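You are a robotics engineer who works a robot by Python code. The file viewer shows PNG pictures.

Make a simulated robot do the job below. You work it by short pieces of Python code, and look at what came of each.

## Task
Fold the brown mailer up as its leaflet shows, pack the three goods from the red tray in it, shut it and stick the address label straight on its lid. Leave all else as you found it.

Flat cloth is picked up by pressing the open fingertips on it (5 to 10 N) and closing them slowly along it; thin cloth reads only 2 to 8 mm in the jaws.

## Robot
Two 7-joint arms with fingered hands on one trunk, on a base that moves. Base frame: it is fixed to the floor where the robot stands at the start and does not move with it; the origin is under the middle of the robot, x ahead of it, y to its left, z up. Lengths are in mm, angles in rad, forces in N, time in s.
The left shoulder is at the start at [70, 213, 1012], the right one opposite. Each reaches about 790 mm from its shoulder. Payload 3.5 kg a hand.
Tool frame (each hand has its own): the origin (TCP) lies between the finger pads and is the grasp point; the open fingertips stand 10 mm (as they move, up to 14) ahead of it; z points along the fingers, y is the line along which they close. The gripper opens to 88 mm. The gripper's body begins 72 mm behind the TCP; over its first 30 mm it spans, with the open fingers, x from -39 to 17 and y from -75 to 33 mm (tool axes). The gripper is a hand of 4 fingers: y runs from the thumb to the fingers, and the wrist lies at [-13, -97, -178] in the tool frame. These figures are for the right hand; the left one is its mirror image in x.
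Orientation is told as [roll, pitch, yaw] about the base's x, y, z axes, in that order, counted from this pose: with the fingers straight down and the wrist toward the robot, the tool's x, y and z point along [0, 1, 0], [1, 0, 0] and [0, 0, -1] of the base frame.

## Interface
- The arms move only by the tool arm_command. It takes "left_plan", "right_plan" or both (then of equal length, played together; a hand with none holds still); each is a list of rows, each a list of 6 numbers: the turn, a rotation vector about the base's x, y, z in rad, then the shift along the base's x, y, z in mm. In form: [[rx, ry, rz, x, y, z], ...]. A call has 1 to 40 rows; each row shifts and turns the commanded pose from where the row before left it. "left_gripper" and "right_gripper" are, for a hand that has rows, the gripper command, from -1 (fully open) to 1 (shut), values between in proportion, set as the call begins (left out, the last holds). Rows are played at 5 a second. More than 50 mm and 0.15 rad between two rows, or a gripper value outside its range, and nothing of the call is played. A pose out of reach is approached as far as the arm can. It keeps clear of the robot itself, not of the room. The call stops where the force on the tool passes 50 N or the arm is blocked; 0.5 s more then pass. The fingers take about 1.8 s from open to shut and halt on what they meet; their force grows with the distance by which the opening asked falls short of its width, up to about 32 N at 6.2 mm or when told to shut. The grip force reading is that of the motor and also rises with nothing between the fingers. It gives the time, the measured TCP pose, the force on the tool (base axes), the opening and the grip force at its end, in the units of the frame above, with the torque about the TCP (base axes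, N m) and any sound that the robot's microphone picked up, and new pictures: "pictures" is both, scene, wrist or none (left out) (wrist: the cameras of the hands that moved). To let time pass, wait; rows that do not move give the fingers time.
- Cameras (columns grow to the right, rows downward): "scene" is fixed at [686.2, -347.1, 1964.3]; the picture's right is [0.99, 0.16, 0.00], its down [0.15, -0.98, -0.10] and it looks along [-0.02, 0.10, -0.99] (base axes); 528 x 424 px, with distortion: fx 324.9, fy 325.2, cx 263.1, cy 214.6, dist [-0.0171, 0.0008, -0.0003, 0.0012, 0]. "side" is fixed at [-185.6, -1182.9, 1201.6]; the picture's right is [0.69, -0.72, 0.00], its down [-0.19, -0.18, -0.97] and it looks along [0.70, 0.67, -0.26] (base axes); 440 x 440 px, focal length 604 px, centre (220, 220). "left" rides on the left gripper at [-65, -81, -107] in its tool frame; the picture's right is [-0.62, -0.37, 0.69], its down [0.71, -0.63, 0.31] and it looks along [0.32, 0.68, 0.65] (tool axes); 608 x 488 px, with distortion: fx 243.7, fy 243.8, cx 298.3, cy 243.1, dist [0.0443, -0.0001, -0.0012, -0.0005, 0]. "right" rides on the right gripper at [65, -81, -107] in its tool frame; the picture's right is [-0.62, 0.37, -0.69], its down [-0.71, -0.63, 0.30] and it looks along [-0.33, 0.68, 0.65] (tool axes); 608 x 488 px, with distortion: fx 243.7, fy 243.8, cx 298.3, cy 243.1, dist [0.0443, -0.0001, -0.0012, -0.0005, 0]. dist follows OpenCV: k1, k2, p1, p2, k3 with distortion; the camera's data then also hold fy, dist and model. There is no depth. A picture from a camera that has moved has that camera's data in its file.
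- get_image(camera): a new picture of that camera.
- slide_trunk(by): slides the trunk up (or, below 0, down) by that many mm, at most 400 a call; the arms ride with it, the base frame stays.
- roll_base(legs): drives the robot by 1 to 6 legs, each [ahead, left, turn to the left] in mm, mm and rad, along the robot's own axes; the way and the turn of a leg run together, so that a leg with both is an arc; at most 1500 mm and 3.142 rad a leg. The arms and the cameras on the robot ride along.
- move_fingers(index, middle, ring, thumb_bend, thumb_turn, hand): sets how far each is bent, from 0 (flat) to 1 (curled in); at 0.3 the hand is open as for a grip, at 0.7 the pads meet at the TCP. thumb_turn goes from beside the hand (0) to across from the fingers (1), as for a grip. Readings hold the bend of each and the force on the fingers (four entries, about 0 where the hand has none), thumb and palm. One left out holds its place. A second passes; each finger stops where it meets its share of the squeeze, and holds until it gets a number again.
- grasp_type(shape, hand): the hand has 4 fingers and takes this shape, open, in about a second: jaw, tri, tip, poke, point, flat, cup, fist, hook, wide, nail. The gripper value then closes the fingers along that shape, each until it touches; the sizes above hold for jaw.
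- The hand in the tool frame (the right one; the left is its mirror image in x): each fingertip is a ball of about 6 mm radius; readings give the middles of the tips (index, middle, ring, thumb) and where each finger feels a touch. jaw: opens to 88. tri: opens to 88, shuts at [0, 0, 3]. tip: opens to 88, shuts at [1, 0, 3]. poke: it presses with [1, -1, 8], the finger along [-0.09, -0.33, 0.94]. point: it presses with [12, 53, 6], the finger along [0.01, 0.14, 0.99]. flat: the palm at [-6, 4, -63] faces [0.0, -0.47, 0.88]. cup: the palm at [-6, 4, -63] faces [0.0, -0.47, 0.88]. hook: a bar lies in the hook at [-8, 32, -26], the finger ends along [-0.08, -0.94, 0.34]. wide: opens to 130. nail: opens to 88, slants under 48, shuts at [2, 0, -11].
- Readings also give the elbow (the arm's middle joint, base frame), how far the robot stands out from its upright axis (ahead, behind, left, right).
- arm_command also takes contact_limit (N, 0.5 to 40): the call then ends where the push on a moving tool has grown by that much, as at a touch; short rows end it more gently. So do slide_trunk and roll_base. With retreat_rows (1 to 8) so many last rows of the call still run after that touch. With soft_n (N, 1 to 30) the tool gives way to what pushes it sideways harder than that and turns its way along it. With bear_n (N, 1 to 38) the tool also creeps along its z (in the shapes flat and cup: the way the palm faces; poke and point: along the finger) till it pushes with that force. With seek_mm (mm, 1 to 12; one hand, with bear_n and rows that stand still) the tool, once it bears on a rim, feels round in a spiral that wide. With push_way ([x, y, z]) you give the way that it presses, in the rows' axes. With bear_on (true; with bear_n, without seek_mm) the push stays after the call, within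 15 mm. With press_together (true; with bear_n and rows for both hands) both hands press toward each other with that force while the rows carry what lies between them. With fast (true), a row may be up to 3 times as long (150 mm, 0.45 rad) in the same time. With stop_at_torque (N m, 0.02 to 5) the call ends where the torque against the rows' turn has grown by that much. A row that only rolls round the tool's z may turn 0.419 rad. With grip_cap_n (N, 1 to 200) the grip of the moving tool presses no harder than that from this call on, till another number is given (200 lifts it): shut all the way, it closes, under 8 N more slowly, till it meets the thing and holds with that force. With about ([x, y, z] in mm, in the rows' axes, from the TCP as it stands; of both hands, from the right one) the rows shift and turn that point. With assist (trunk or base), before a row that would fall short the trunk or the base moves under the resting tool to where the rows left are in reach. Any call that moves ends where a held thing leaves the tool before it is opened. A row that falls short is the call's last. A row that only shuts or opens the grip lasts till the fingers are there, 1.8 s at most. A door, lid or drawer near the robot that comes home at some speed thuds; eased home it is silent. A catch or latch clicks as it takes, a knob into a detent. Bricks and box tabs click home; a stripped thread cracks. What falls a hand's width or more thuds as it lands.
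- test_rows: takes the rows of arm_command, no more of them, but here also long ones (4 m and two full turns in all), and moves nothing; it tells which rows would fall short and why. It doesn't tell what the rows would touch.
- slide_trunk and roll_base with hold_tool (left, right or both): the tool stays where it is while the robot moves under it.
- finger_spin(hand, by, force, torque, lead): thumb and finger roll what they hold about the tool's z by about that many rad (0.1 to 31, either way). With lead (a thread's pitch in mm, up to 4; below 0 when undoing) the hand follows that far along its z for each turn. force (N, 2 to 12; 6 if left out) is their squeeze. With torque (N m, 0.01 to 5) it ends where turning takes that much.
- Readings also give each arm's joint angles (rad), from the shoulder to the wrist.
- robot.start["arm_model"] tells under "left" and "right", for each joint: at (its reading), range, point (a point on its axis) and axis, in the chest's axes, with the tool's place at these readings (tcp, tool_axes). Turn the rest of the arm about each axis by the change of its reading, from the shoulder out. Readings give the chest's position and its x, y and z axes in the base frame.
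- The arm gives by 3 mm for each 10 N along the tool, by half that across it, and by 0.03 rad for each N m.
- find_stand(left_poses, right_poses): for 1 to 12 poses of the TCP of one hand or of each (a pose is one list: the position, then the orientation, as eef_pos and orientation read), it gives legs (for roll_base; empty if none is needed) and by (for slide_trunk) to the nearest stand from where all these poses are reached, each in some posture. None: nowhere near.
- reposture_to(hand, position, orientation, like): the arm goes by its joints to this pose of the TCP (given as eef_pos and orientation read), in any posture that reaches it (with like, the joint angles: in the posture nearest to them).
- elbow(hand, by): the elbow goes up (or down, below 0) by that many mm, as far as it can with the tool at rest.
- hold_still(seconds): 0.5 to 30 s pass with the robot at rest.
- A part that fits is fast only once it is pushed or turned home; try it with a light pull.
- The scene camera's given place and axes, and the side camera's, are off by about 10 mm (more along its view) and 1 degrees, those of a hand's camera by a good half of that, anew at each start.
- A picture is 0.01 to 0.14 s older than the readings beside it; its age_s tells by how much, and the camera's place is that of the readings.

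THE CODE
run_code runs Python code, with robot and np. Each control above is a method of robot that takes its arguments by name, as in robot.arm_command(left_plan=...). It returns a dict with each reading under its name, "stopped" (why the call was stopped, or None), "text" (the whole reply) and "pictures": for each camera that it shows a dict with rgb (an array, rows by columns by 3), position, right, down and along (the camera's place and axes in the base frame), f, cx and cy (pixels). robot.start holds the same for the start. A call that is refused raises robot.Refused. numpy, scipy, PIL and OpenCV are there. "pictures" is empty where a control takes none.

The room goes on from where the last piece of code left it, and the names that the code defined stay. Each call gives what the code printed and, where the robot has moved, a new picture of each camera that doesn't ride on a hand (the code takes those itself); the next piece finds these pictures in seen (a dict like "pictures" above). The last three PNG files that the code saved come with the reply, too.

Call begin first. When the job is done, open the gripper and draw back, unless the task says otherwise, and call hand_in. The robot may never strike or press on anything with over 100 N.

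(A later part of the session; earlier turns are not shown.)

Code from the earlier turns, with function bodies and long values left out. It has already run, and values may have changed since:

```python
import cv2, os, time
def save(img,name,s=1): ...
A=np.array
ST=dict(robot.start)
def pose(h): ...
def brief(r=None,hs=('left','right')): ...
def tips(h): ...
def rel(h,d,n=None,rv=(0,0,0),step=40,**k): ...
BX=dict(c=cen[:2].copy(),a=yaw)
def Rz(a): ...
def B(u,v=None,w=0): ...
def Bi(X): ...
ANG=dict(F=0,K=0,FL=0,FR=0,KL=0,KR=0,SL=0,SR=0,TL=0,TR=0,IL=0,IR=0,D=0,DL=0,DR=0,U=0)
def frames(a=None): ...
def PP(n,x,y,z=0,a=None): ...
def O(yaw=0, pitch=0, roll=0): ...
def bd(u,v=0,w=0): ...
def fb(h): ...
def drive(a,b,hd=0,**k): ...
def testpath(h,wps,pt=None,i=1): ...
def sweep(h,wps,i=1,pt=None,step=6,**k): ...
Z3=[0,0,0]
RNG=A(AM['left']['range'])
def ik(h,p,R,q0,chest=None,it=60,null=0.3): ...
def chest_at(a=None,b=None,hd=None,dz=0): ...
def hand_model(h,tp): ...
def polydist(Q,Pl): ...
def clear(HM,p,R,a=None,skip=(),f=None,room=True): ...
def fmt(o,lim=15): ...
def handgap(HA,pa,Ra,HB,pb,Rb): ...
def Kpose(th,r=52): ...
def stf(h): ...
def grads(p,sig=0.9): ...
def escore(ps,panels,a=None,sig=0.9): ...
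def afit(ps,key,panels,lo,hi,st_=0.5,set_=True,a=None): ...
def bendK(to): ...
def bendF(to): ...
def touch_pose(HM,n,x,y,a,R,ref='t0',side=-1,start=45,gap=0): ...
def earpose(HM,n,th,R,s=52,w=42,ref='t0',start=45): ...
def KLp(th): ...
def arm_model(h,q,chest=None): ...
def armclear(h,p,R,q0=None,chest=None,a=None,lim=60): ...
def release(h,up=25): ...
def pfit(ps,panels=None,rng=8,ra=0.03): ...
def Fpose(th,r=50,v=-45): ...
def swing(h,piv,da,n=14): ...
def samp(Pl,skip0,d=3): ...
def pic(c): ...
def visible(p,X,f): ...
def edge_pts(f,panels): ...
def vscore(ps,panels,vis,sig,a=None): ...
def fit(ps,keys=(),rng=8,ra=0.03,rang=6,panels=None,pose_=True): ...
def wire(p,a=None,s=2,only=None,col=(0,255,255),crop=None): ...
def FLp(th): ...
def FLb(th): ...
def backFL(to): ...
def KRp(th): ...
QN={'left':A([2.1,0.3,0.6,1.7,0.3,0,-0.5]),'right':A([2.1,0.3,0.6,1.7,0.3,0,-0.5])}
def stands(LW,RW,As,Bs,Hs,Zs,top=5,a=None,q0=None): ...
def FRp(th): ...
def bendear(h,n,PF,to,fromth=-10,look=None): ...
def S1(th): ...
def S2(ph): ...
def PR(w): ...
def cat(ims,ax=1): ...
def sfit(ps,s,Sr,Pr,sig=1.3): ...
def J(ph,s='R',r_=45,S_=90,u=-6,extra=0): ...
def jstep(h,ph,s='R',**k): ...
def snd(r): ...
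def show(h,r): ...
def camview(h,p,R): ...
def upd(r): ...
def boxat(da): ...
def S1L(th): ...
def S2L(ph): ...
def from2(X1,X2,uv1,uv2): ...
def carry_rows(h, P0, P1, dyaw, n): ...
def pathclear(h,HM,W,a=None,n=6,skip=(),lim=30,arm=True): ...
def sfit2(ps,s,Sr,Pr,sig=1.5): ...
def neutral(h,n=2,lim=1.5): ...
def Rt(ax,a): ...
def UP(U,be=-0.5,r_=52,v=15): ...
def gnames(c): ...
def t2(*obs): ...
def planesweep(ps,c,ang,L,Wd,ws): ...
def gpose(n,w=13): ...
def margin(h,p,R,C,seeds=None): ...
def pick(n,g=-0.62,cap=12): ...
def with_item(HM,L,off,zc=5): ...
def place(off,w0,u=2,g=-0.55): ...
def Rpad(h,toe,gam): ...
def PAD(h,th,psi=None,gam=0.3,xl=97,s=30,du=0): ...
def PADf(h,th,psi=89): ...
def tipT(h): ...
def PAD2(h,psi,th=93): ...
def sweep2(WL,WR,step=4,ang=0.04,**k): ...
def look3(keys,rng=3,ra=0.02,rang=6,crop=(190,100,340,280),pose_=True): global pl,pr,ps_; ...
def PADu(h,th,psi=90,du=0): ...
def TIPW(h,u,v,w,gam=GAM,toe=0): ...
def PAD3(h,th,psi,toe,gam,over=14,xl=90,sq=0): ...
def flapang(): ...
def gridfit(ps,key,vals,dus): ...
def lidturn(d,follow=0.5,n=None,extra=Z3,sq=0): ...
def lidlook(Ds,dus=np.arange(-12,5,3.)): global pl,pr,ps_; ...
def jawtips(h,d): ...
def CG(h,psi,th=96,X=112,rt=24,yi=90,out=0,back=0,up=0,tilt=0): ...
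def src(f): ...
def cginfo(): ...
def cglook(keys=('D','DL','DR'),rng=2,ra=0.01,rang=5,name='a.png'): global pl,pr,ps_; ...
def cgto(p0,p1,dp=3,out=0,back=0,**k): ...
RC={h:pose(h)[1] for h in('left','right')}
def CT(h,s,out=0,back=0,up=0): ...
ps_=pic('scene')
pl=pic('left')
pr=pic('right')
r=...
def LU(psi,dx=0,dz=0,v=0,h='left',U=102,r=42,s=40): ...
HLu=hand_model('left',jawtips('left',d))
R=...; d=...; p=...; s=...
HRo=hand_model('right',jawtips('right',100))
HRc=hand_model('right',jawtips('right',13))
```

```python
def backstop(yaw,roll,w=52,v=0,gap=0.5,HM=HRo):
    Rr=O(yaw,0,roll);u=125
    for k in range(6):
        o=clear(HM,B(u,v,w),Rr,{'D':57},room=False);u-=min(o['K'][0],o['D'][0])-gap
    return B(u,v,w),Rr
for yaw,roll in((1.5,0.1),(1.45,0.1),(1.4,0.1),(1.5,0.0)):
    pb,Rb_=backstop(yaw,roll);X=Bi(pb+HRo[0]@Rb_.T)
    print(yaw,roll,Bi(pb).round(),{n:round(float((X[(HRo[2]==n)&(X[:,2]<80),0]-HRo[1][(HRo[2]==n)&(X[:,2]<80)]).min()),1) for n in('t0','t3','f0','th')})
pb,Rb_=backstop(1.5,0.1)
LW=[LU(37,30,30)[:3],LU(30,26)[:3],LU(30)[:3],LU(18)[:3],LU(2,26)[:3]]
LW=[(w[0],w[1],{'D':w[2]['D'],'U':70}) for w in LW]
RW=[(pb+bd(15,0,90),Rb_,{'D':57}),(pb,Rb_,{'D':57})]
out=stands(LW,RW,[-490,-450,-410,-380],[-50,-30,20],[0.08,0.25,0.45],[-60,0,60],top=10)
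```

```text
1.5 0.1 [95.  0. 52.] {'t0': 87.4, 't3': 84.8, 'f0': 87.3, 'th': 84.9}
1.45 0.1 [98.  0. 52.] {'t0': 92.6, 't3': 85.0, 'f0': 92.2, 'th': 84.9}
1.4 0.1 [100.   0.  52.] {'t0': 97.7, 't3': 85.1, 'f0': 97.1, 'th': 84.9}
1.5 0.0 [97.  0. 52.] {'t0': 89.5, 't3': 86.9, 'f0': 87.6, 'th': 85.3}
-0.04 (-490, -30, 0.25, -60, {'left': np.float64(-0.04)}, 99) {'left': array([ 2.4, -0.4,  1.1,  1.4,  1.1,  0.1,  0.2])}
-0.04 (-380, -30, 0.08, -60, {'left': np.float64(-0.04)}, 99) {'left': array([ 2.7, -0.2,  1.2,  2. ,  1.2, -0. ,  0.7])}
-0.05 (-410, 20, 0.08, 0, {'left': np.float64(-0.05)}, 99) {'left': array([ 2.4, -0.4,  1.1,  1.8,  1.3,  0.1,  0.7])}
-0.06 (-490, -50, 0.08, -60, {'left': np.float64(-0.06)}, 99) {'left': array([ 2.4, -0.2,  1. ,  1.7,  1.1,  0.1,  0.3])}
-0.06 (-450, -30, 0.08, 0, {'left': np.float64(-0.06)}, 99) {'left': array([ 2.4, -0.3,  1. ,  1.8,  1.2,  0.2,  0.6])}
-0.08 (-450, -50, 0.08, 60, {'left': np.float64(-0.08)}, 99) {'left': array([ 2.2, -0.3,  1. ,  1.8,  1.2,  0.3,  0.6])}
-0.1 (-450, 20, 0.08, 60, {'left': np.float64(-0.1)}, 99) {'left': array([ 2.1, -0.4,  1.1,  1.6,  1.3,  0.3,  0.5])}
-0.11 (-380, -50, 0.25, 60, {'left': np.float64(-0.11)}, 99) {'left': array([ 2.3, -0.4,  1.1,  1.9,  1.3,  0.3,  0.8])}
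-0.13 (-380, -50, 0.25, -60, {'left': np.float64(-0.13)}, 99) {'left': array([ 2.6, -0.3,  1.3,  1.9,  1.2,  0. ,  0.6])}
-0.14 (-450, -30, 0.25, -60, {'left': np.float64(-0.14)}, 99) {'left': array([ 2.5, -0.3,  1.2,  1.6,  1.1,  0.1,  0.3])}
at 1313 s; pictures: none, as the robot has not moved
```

```python
print(RNG)
C=chest_at(-450,-30,0.08,0)
for w in LW:
    q,e,m,_=ik('left',w[0],w[1],QN['left'],C,it=60);print(q.round(2),round(e),round(m,2))
HLo=hand_model('left',jawtips('left',100))
pbl,Rbl=backstop(-1.53,-0.1,HM=HLo);print(Bi(pbl).round())
RW2=[LU(37,30,30)[:3],LU(30,26)[:3],LU(30)[:3],LU(18)[:3]]
RW2=[(w[0],w[1],{'D':w[2]['D'],'U':70}) for w in RW2]
LW2=[(pbl+bd(15,0,90),Rbl,{'D':57}),(pbl,Rbl,{'D':57})]
out=stands(LW2,RW2,[-490,-450,-410],[-30,30,90],[-0.1,0.1,0.25],[-60,20],top=8)
```

```text
[[-1.152  2.967]
 [-0.401  2.566]
 [-2.566  2.566]
 [ 0.035  2.513]
 [-1.466  1.466]
 [-2.007  2.007]
 [-3.002  3.002]]
[ 2.37 -0.26  1.03  1.8   1.18  0.18  0.55] 0 0.15
[ 2.27 -0.4   1.01  1.89  1.34  0.35  0.84] 6 0.0
[ 2.2  -0.39  0.95  1.81  1.3   0.41  0.76] 0 0.01
[ 2.03 -0.4   0.84  1.79  1.47  0.57  1.11] 118 0.0
[ 1.58 -0.4   0.43  1.69  1.47  0.21  1.91] 586 0.0
[94. -0. 52.]
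0.28 (-450, -30, -0.1, 20, {'left': np.float64(0.58), 'right': np.float64(0.28)}, 96) {'left': array([ 1.8,  0.2,  0.6,  0.8, -0.1, -1. , -1.2]), 'right': array([2.3, 0.1, 1. , 2. , 0.9, 0.5, 0. ])}
0.28 (-450, 30, -0.1, 20, {'left': np.float64(0.43), 'right': np.float64(0.28)}, 93) {'left': array([ 1.8,  0. ,  0.6,  0.6, -0.1, -1. , -1.1]), 'right': array([ 2.3,  0.2,  0.9,  2.1,  0.7,  0.5, -0.1])}
0.27 (-450, -30, -0.1, -60, {'left': np.float64(0.57), 'right': np.float64(0.27)}, 89) {'left': array([ 2. ,  0.2,  0.6,  0.7, -0. , -1.1, -1.1]), 'right': array([2.4, 0.1, 1.1, 2. , 0.9, 0.3, 0. ])}
0.24 (-450, 30, -0.1, -60, {'left': np.float64(0.42), 'right': np.float64(0.24)}, 88) {'left': array([ 1.9,  0. ,  0.6,  0.6, -0. , -1.2, -1. ]), 'right': array([ 2.5,  0.3,  1. ,  2.1,  0.8,  0.3, -0.1])}
0.13 (-410, 30, -0.1, 20, {'left': np.float64(0.53), 'right': np.float64(0.13)}, 99) {'left': array([ 1.9,  0.1,  0.6,  1. , -0. , -0.8, -1.1]), 'right': array([2.4, 0.2, 0.9, 2.3, 0.8, 0.6, 0.1])}
0.09 (-410, 30, -0.1, -60, {'left': np.float64(0.54), 'right': np.float64(0.09)}, 99) {'left': array([ 2.1,  0.1,  0.7,  1. ,  0. , -0.9, -1.1]), 'right': array([2.5, 0.3, 1. , 2.2, 0.9, 0.3, 0. ])}
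0.06 (-410, 90, -0.1, 20, {'left': np.float64(0.38), 'right': np.float64(0.06)}, 99) {'left': array([ 1.9, -0. ,  0.7,  0.9,  0. , -0.8, -1.1]), 'right': array([ 2.4,  0.4,  0.8,  2.3,  0.7,  0.6, -0.2])}
0.04 (-410, -30, -0.1, -60, {'left': np.float64(0.67), 'right': np.float64(0.04)}, 99) {'left': array([ 2.1,  0.3,  0.6,  1.1,  0. , -0.9, -1.1]), 'right': array([2.5, 0.1, 1.1, 2.1, 0.9, 0.3, 0.1])}
at 1313 s; pictures: none, as the robot has not moved
```

```python
out=stands(LW2,RW2,[-480,-465,-450],[-30,0],[-0.2,-0.1],[0],top=6)
WU={'left':(B(10,250,300),O(-0.7,-0.3,0.1)),'right':(B(-40,-130,300),O(0.1,-0.45,0))}
for h in WU:
    HM=hand_model(h,ST[h+'_fingertips'])
    W=[(pose(h)[0]+A([0,0,60.]),pose(h)[1]),WU[h]]
    pathclear(h,HM,W,lim=45);testpath(h,W,pt=Z3)
```

```text
0.47 (-480, 0, -0.2, 0, {'left': np.float64(0.56), 'right': np.float64(0.47)}, 87) {'left': array([ 1.8,  0.2,  0.6,  0.6, -0.1, -1.1, -1.1]), 'right': array([ 2.2,  0.1,  1. ,  1.8,  0.7,  0.4, -0.2])}
0.46 (-465, 0, -0.2, 0, {'left': np.float64(0.64), 'right': np.float64(0.46)}, 98) {'left': array([ 1.9,  0.2,  0.6,  0.8, -0.1, -1. , -1.1]), 'right': array([ 2.3,  0.1,  1. ,  1.9,  0.8,  0.4, -0.2])}
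0.42 (-465, -30, -0.1, 0, {'left': np.float64(0.53), 'right': np.float64(0.42)}, 84) {'left': array([ 1.8,  0.1,  0.6,  0.6, -0.1, -1.1, -1.1]), 'right': array([ 2.3,  0.1,  1. ,  1.9,  0.8,  0.4, -0. ])}
0.4 (-450, 0, -0.2, 0, {'left': np.float64(0.68), 'right': np.float64(0.4)}, 99) {'left': array([ 2. ,  0.3,  0.5,  0.9, -0. , -0.9, -1.1]), 'right': array([ 2.3,  0.1,  1. ,  2. ,  0.8,  0.4, -0.1])}
0.38 (-480, -30, -0.2, 0, {'left': np.float64(0.63), 'right': np.float64(0.38)}, 88) {'left': array([ 1.8,  0.3,  0.6,  0.7, -0.1, -1.1, -1.1]), 'right': array([ 2.2, -0. ,  1.1,  1.8,  0.8,  0.4, -0.2])}
0.38 (-465, -30, -0.2, 0, {'left': np.float64(0.71), 'right': np.float64(0.38)}, 98) {'left': array([ 1.9,  0.3,  0.5,  0.8, -0.1, -1. , -1.2]), 'right': array([ 2.2, -0. ,  1.1,  1.8,  0.8,  0.4, -0.1])}
0 [ 18. 174. 251.]  | err 0 m 0.31
1 [ 10. 250. 300.]  | err 0 m 0.31
left every row is in reach
0 [  18. -177.  252.]  | err 0 m 0.59
1 [ -40. -130.  300.]  | err 0 m 0.41
right every row is in reach
at 1313 s; pictures: scene, side
```

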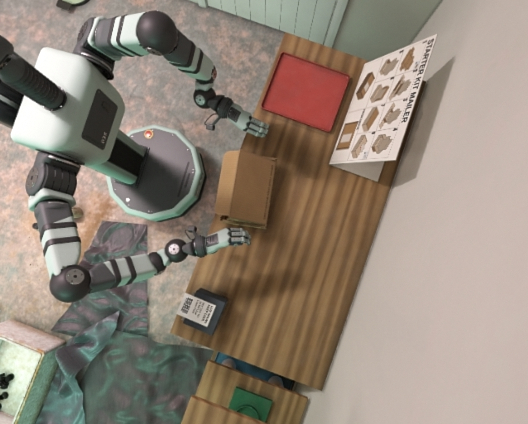

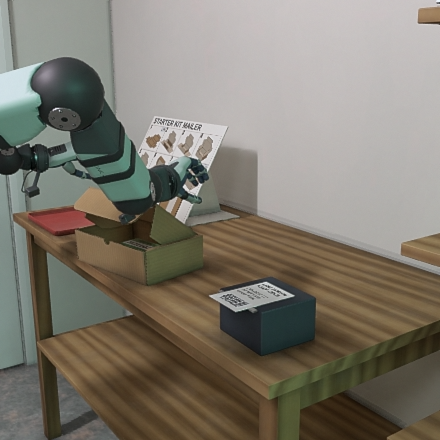

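```python
r=sweep2([(pose('left')[0]+A([0,0,60.]),pose('left')[1]),WU['left']],[(pose('right')[0]+A([0,0,60.]),pose('right')[1]),WU['right']],step=25,ang=0.1);brief(r)
r=drive(-465,-10,-0.15)
for h in WU: print(h,Bi(pose(h)[0]).round(),ST[h+'_joint angles'])
WLb=[(pbl+bd(25,20,170),Rbl),(pbl+bd(20,0,80),Rbl),(pbl+bd(14,0,0),Rbl)]
pathclear('left',HLo,WLb,lim=40);testpath('left',WLb,pt=Z3)
HRu=hand_model('right',jawtips('right',63))
WRu=[PR(LU(37,45,70,v=-10)),PR(LU(37,36,10,v=-10))]
pathclear('right',HRu,WRu,lim=40);testpath('right',WRu+[PR(LU(30,26,v=-10)),PR(LU(30,v=-10)),PR(LU(18,v=-10))],pt=Z3)
```

```text
left pos [632.4, 90.4, 1057.4] ori [0.105, -0.304, -0.705] F [0.8, 0.2, -0.5] w 27.4 gf 0.0 ff [0.0, 0.0, 0.1, 0.0, 0.1, 0.0]
right pos [579.7, -289.7, 1059.4] ori [-0.008, -0.452, 0.095] F [0.0, 0.2, 0.9] w 29.3 gf 0.1 ff [0.0, 0.0, 0.0, 0.0, 0.1, 0.0]
robot (array([-462.3,  -17.1]), np.float64(-0.149)) None
left [ 59. 129. 298.] [2.854, 0.335, -0.031, 1.899, -0.274, -0.15, -0.705]
right [ -73. -231.  300.] [2.794, 0.62, 0.475, 2.103, 0.4, 0.278, -0.501]
0 [119.  20. 222.]  | err 0 m 0.24
1 [114.   0. 132.]  | err 0 m 0.51
2 [108.   0.  52.] K:14(f0) D:15(f0) | err 0 m 0.54
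left every row is in reach
0 [-27. -10. 224.]  | err 0 m 0.27
1 [-56. -10. 170.] D:11(t1) U:11(t1) | err 0 m 0.51
right every row is in reach
at 1317 s; pictures: scene, side
```

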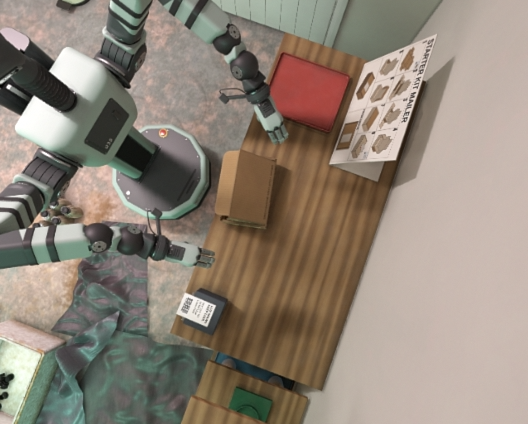

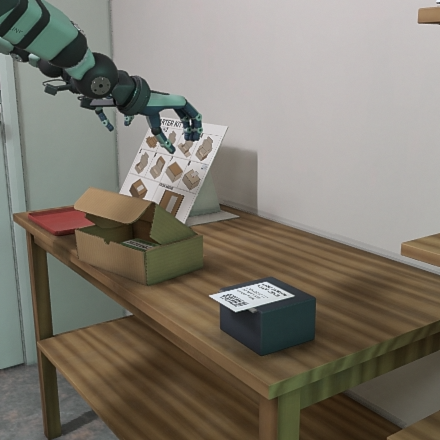

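```python
r=sweep('left',WLb[:2],pt=Z3,step=25,left_gripper=-1);brief(r,['left'])
ps_=pic('scene');pl=pic('left');pr=pic('right');sd=pic('side')
fit([ps_,pl,pr],['D','U','K'],rng=3,ra=0.02,rang=2);print('psi',180-ANG['K']-ANG['D'])
save(cat([wire(pl,s=1.3),wire(pr,s=1.3)]),'a.png');save(cat([wire(ps_,s=4,crop=(190,100,340,280)),wire(sd,s=5,crop=(60,150,240,300))]),'c.png')
```

```text
left pos [733.2, -164.1, 891.4] ori [-0.102, -0.003, -1.537] F [0.8, 0.0, 0.1] w 80.1 gf 0.0 ff [0.0, 0.0, 0.0, 0.0, 0.0, 0.0]
shift [-4.59  -1.462  0.013] pose [ 84.494 -34.812   0.207] {'D': 55.9, 'U': 72.8, 'K': 87.4} score 81.1
psi 36.65999999999999
at 1322 s; pictures: scene, side, a.png, c.png
```

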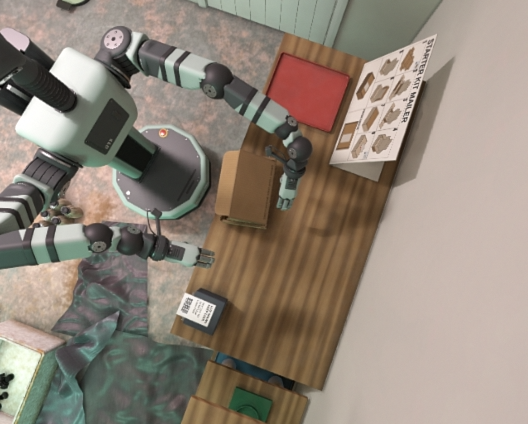

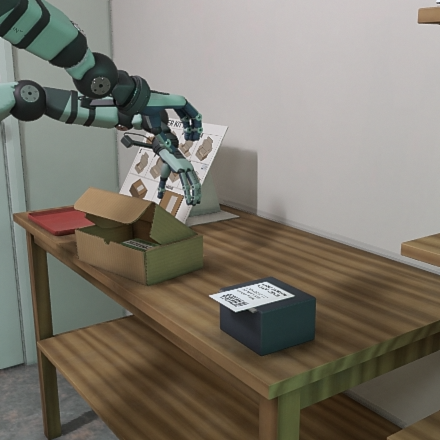

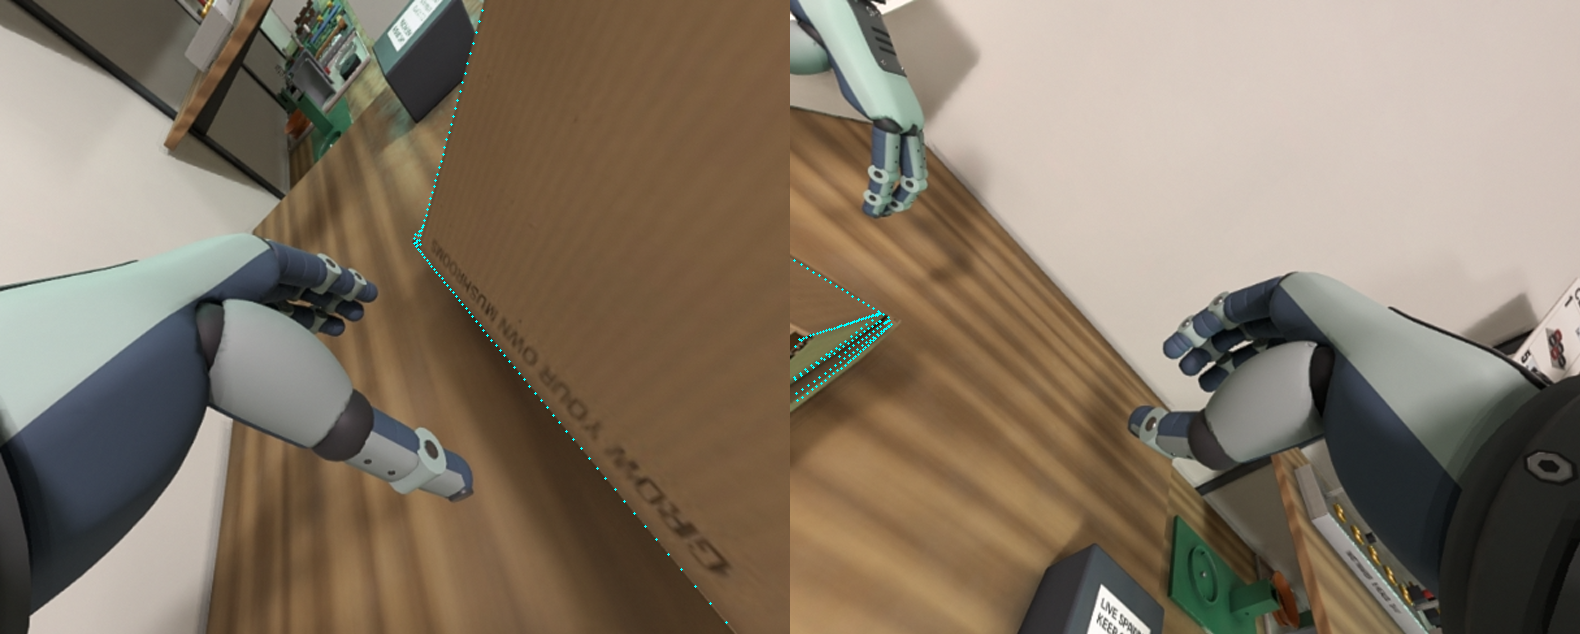

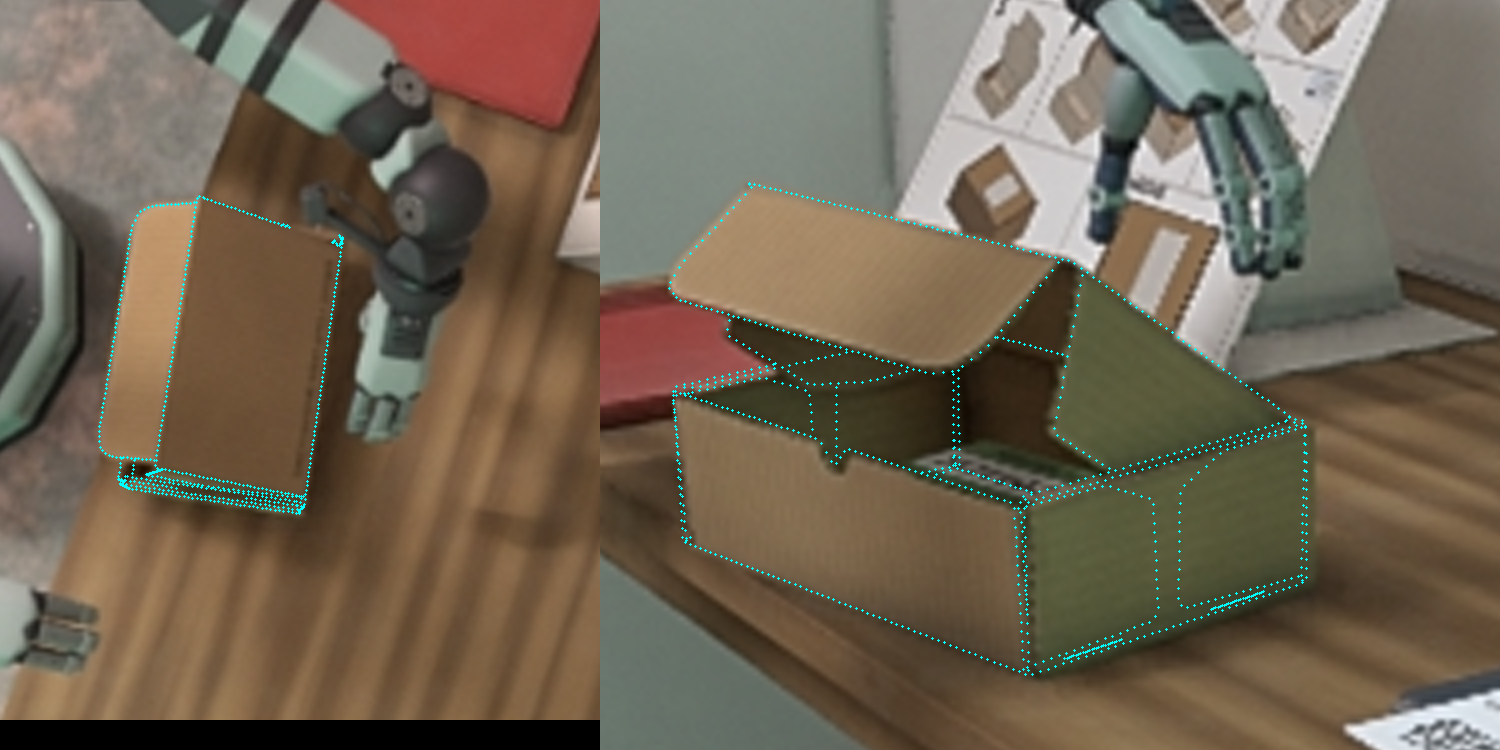

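```python
HLo=hand_model('left',ST['left_fingertips'])
def backstop(yaw,roll,w=52,v=0,gap=0.5,HM=None):
    Rr=O(yaw,0,roll);u=125
    for k in range(6):
        o=clear(HM,B(u,v,w),Rr,room=False);u-=min(o['K'][0],o['D'][0])-gap
    return B(u,v,w),Rr
for yaw in(-1.57,-1.53,-1.5):
    pbl,Rbl=backstop(yaw,-0.1,v=-8,gap=3,HM=HLo);X=Bi(pbl+HLo[0]@Rbl.T)
    print(yaw,Bi(pbl).round(),{n:round(float((X[(HLo[2]==n)&(X[:,2]<80),0]-HLo[1][(HLo[2]==n)&(X[:,2]<80)]).min()),1) for n in('t0','t3','f0','th')})
pbl,Rbl=backstop(-1.53,-0.1,v=-8,gap=3,HM=HLo)
WLb=[(pbl+bd(12,0,0),Rbl),(pbl,Rbl)];pathclear('left',HLo,WLb,lim=40)
r=sweep('left',WLb,pt=Z3,step=8,contact_limit=2);brief(r,['left'])
WRu=[PR(LU(37,45,70,v=-10)),PR(LU(37,38,12,v=-10))]
pathclear('right',HRu,WRu,lim=40)
print([handgap(HLo,*pose('left'),HRu,*w) for w in WRu+[PR(LU(30,v=-10)),PR(LU(18,v=-10))]])
```

```text
-1.57 [96. -8. 52.] {'t0': 85.1, 't3': 89.8, 'f0': 85.3, 'th': 90.1}
-1.53 [95. -8. 52.] {'t0': 85.2, 't3': 86.0, 'f0': 85.3, 'th': 86.1}
-1.5 [96. -8. 52.] {'t0': 87.8, 't3': 85.5, 'f0': 87.7, 'th': 85.6}
0 [107.  -8.  52.] K:15(f0) D:15(f0) | err 0 m 0.52
1 [95. -8. 52.] K:3(f0) D:4(f0) | err 0 m 0.54
left pos [708.0, -166.9, 810.1] ori [-0.098, -0.001, -1.53] F [0.3, -0.1, 0.7] w 80.1 gf 0.1 ff [0.1, 0.0, 0.0, 0.1, 0.1, 0.1]
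0 [-29. -10. 224.]  | err 0 m 0.27
1 [-58. -10. 173.] D:13(t0) U:13(t1) | err 0 m 0.47
[(83, np.str_('cam'), np.str_('t0')), (79, np.str_('cam'), np.str_('f0')), (72, np.str_('cam'), np.str_('f0')), (85, np.str_('cam'), np.str_('f0'))]
at 1328 s; pictures: scene, side
```

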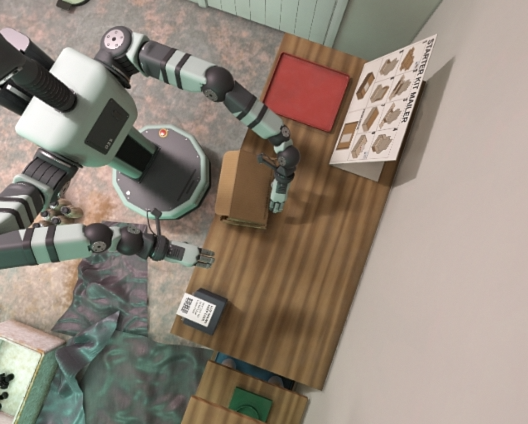

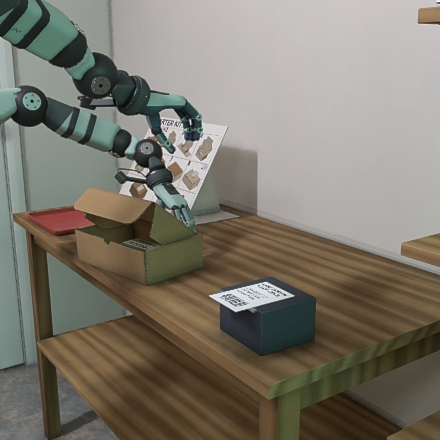

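```python
r=sweep('right',WRu[:1],pt=Z3,step=25,right_gripper=-0.15,grip_cap_n=25)
r=sweep('right',WRu[1:],pt=Z3,step=8,contact_limit=2);brief(r)
print(ST['right_fingertips'],ST['right_joint angles'])
def uinfo():
    f=frames()
    print('fingers in lid',((tips('right')[:3]-f['D'][:3,3])@f['D'][:3,:3]).round(1).tolist(),'thumb in U',((tips('right')[3]-f['U'][:3,3])@f['U'][:3,:3]).round(1).tolist())
    print(' FR',fb('right'),ST['right_finger forces'],'FL',fb('left'),ST['left_finger forces'],'psi',round(180-ANG['K']-ANG['D'],1),'U',round(ANG['U'],1),'U tip',Bi(PP('U',68,0)).round(1),'F top',Bi(PP('F',72.5,30)).round(1))
def ulook(keys=('D','U'),rng=2,ra=0.01,rang=2):
    global pl,pr,ps_,sd
    ps_=pic('scene');pl=pic('left');pr=pic('right');sd=pic('side')
    if keys: fit([ps_,pl,pr,sd],list(keys),rng=rng,ra=ra,rang=rang)
    save(cat([wire(pl,s=1.3),wire(pr,s=1.3)]),'a.png');save(cat([wire(ps_,s=4,crop=(190,100,340,280)),wire(sd,s=5,crop=(60,150,240,300))]),'c.png');uinfo()
ulook()
```

```text
left pos [708.6, -165.8, 811.2] ori [-0.099, -0.001, -1.53] F [-0.1, 0.3, 0.7] w 80.1 gf 0.0 ff [0.0, 0.1, 0.1, 0.0, 0.1, 0.0]
right pos [556.1, -172.7, 933.5] ori [0.0, -0.269, 0.003] F [-0.3, -0.3, 0.2] w 48.4 gf 0.1 ff [0.1, 0.0, 0.1, 0.0, 0.0, 0.0]
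[[5.1, 30.7, 3.3], [-8.8, 30.8, 3.0], [-22.3, 32.1, -0.1], [-0.2, -30.4, 3.4]] [2.484, -0.019, 0.792, 2.08, 0.567, 0.424, 0.07]
shift [ 1.125 -0.365 -0.01 ] pose [ 85.67  -34.938   0.197] {'D': 54.9, 'U': 72.1} score 166.7
fingers in lid [[152.3, -5.5, -16.4], [152.4, -19.4, -16.8], [153.9, -32.9, -19.8]] thumb in U [42.0, -11.4, -24.7]
 FR [-0.3 -0.3  0.2] [0.1, 0.0, 0.1, 0.0, 0.0, 0.0] FL [-0.1  0.3  0.7] [0.0, 0.1, 0.1, 0.0, 0.1, 0.0] psi 37.7 U 72.1 U tip [-95.   -0.  127.6] F top [-80.7 -30.   73.5]
at 1337 s; pictures: scene, side, a.png, c.png
```

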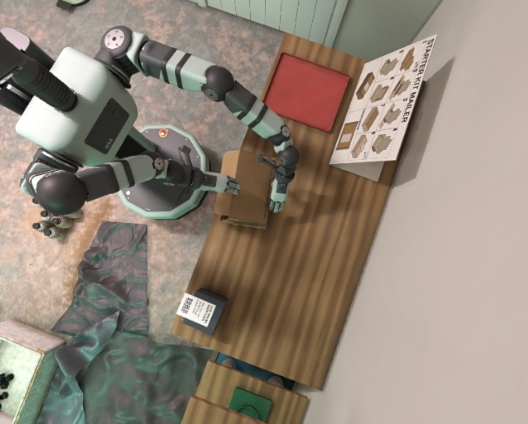

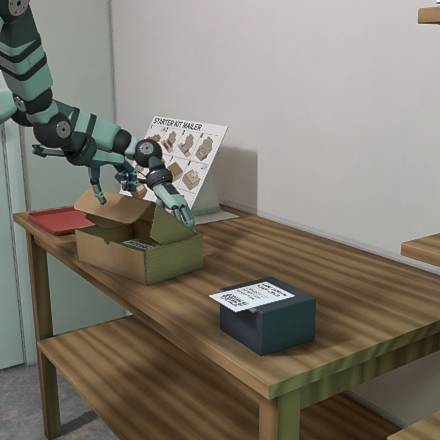

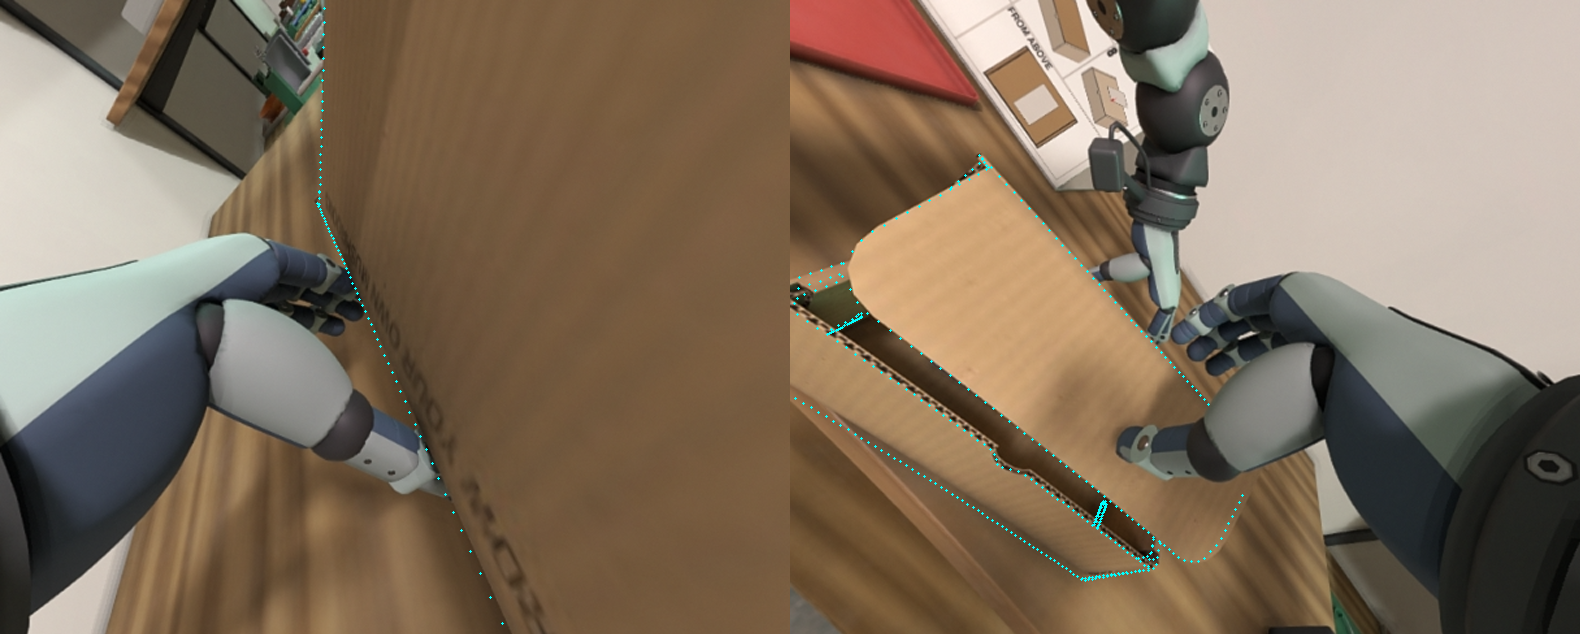

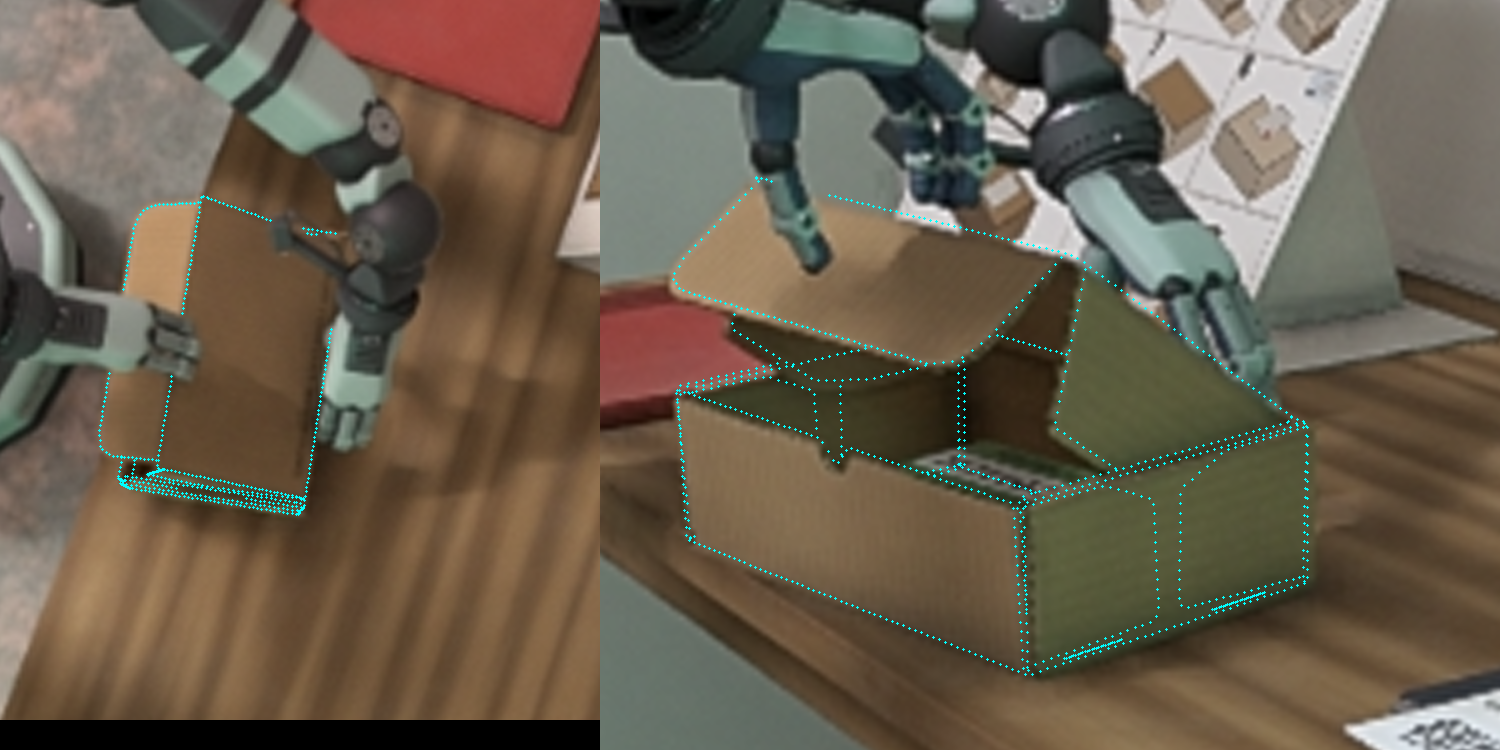

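```python
for s,dx,dz in((37,27,3),(32,24,0),(31,16,0),(31,8,0),(30.5,2,0)):
    r=sweep('right',[PR(LU(s,dx,dz,v=-8))],pt=Z3,step=3,contact_limit=8)
    print(s,dx,'FR',fb('right'),ST['right_finger forces'],'FL',fb('left'),ST['left_finger forces'])
    if r['stopped']: break
ANG['D']=180-ANG['K']-31;ANG['U']=95
ps_=pic('scene');pl=pic('left');pr=pic('right');sd=pic('side')
gridfit([pr,ps_,sd],'U',np.arange(80,106,3.),[0,2,4])
ulook(keys=('D','U','K'))
```

```text
37 27 FR [ 0.2  1.  -0.8] [0.1, 0.1, 0.1, 0.1, 0.0, 0.0] FL [-0.1 -1.4 -0.1] [0.0, 0.1, 0.0, 0.0, 0.1, 0.0]
32 24 FR [0.9 0.3 1.4] [1.0, 0.6, 0.0, 0.0, 0.0, 0.0] FL [-0.5  0.2  0.4] [0.0, 0.1, 0.0, 0.0, 0.0, 0.0]
31 16 FR [-1.2  0.4  2.7] [0.9, 0.8, 0.3, 0.0, 1.6, 0.1] FL [-0.   0.7 -0.1] [0.1, 0.0, 0.1, 0.0, 0.0, 0.0]
31 8 FR [-1.6  0.6  1.5] [0.1, 0.7, 0.1, 0.0, 2.6, 0.0] FL [0.3 0.2 0.2] [0.4, 0.0, 0.0, 0.0, 0.2, 0.1]
30.5 2 FR [-4.1  0.4  1.9] [0.0, 0.3, 0.1, 0.0, 3.7, 0.0] FL [ 0.9 -0.5  0.8] [1.1, 0.0, 0.0, 0.1, 0.5, 0.0]
[[81.8, 104.0, 2.0], [81.8, 80.0, 2.0], [81.3, 98.0, 2.0]]
shift [0.345 1.605 0.001] pose [ 87.655 -32.904   0.199] {'D': 64.6, 'U': 99.0, 'K': 88.9} score 163.8
fingers in lid [[114.7, -4.3, -12.3], [114.2, -17.5, -10.9], [118.3, -32.0, -10.6]] thumb in U [30.5, -8.6, -7.1]
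 FR [-4.1  0.4  1.9] [0.0, 0.3, 0.1, 0.0, 3.7, 0.0] FL [ 0.9 -0.5  0.8] [1.1, 0.0, 0.0, 0.1, 0.5, 0.0] psi 26.5 U 99.0 U tip [-77.1   0.   76.1] F top [-80.7 -30.   73.5]
at 1348 s; pictures: scene, side, a.png, c.png
```

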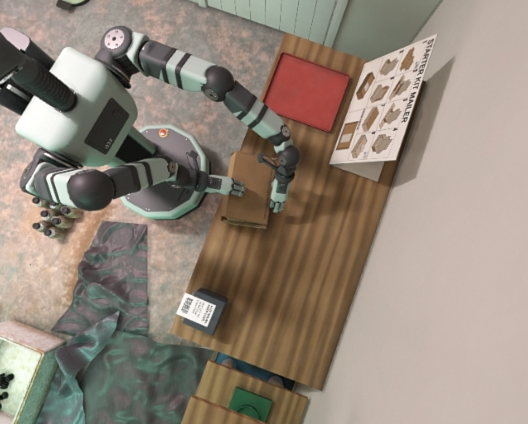

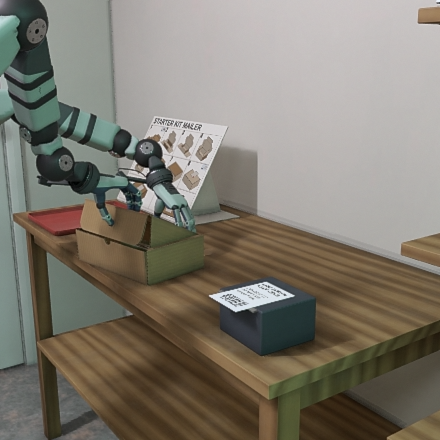

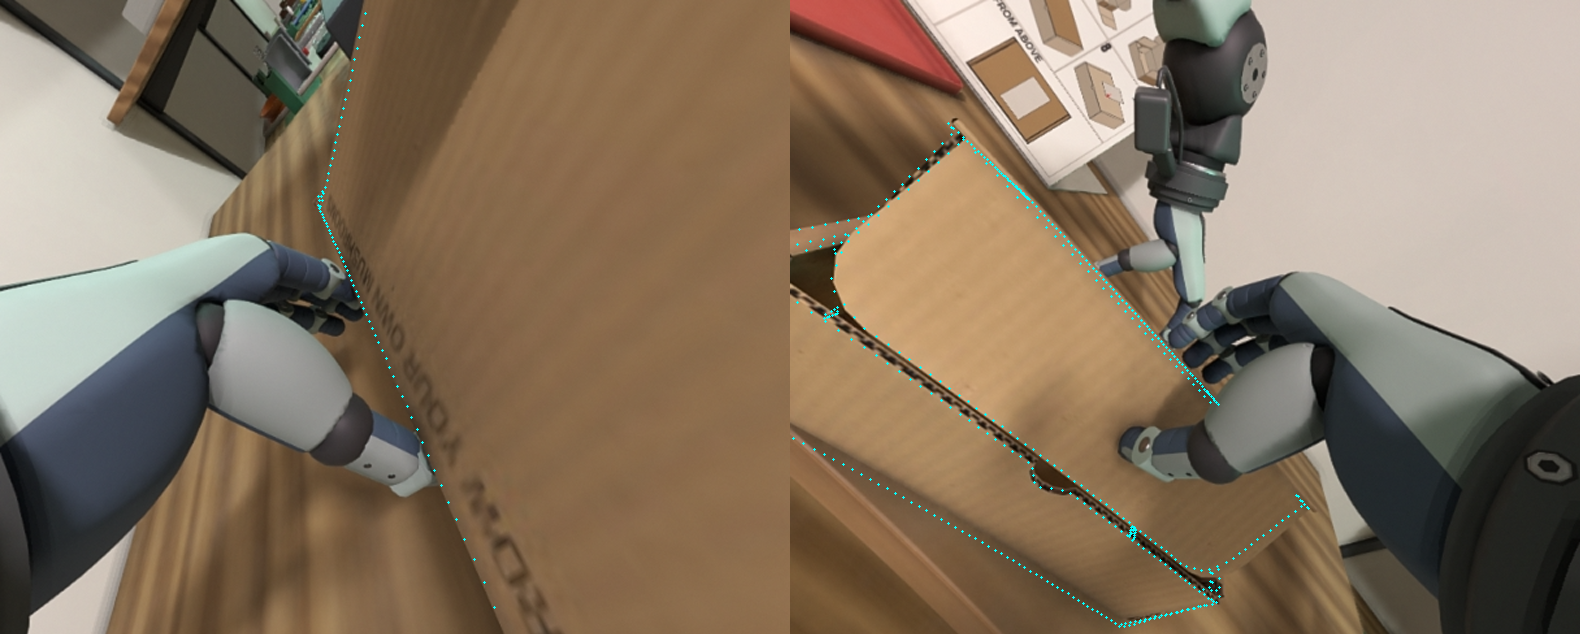

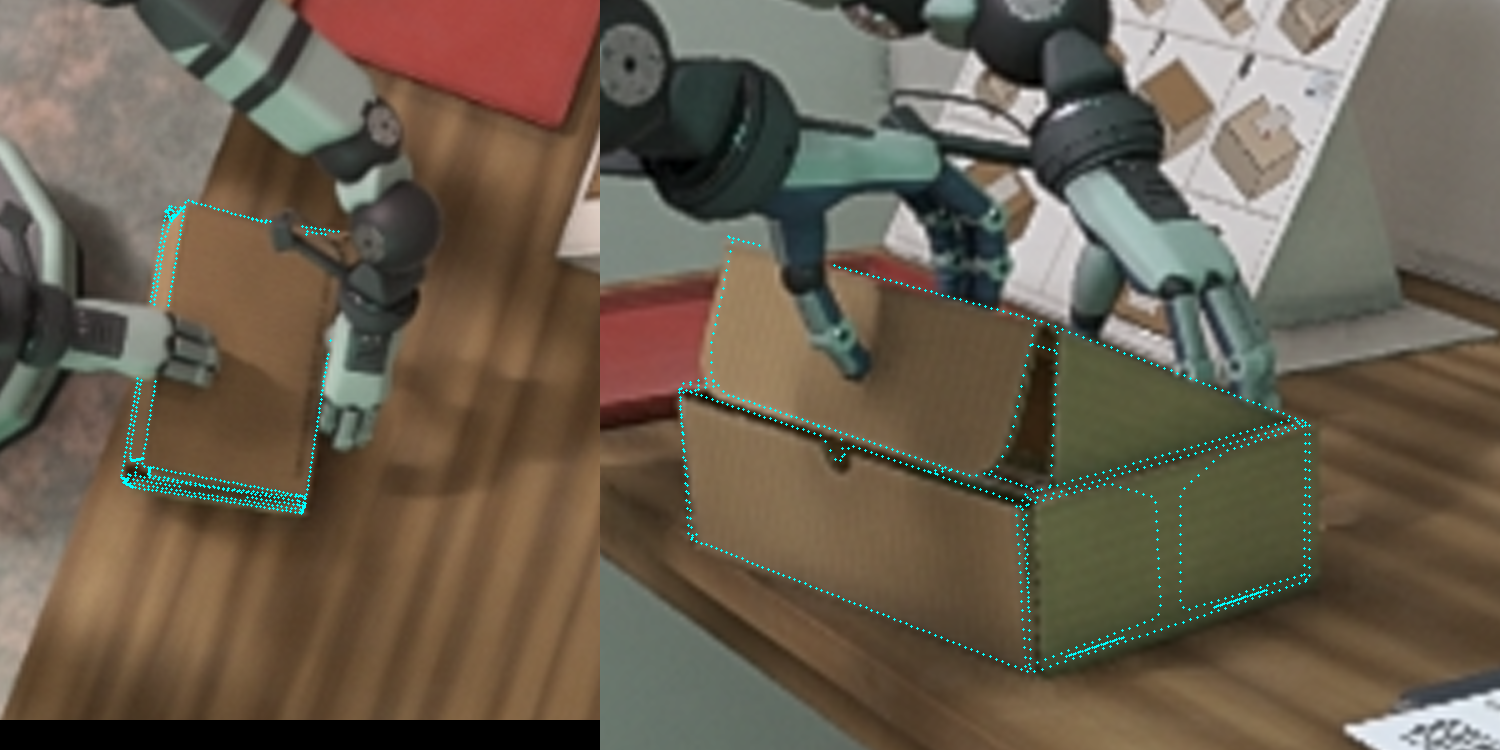

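```python
r=rel('right',bd(3.5,0,-1),n=3,contact_limit=8);uinfo()
ANG['D']=180-ANG['K']-28;ANG['U']=102
ulook(keys=('D','U','K','F'),rng=1.5,rang=2)
save(cat([cv2.resize(pr['rgb'][180:488,0:400],None,fx=2.4,fy=2.4,interpolation=cv2.INTER_CUBIC),cv2.resize(ps_['rgb'][140:240,205:265],None,fx=7.4,fy=7.4,interpolation=cv2.INTER_CUBIC)]),'b.png')
```

```text
fingers in lid [[110.8, -4.8, -12.6], [110.2, -18.0, -11.3], [114.4, -32.6, -11.0]] thumb in U [31.3, -10.3, -4.1]
 FR [-4.  -0.4  1.5] [0.0, 0.0, 0.1, 0.0, 4.2, 0.0] FL [ 3.   0.1 -1.5] [1.6, 0.0, 0.0, 0.1, 1.2, 0.1] psi 26.5 U 99.0 U tip [-77.1   0.   76.1] F top [-80.7 -30.   73.5]
shift [ 0.184 -0.915 -0.001] pose [ 88.015 -33.765   0.198] {'D': 63.9, 'U': 100.2, 'K': 88.9, 'F': 90.3} score 171.2
fingers in lid [[111.1, -3.9, -11.1], [110.5, -17.1, -9.8], [114.6, -31.7, -9.5]] thumb in U [33.2, -9.4, -4.9]
 FR [-4.  -0.4  1.5] [0.0, 0.0, 0.1, 0.0, 4.2, 0.0] FL [ 3.   0.1 -1.5] [1.6, 0.0, 0.0, 0.1, 1.2, 0.1] psi 27.2 U 100.2 U tip [-75.7  -0.   77.7] F top [-78.1 -30.   73.5]
at 1352 s; pictures: scene, side, a.png, c.png, b.png
```

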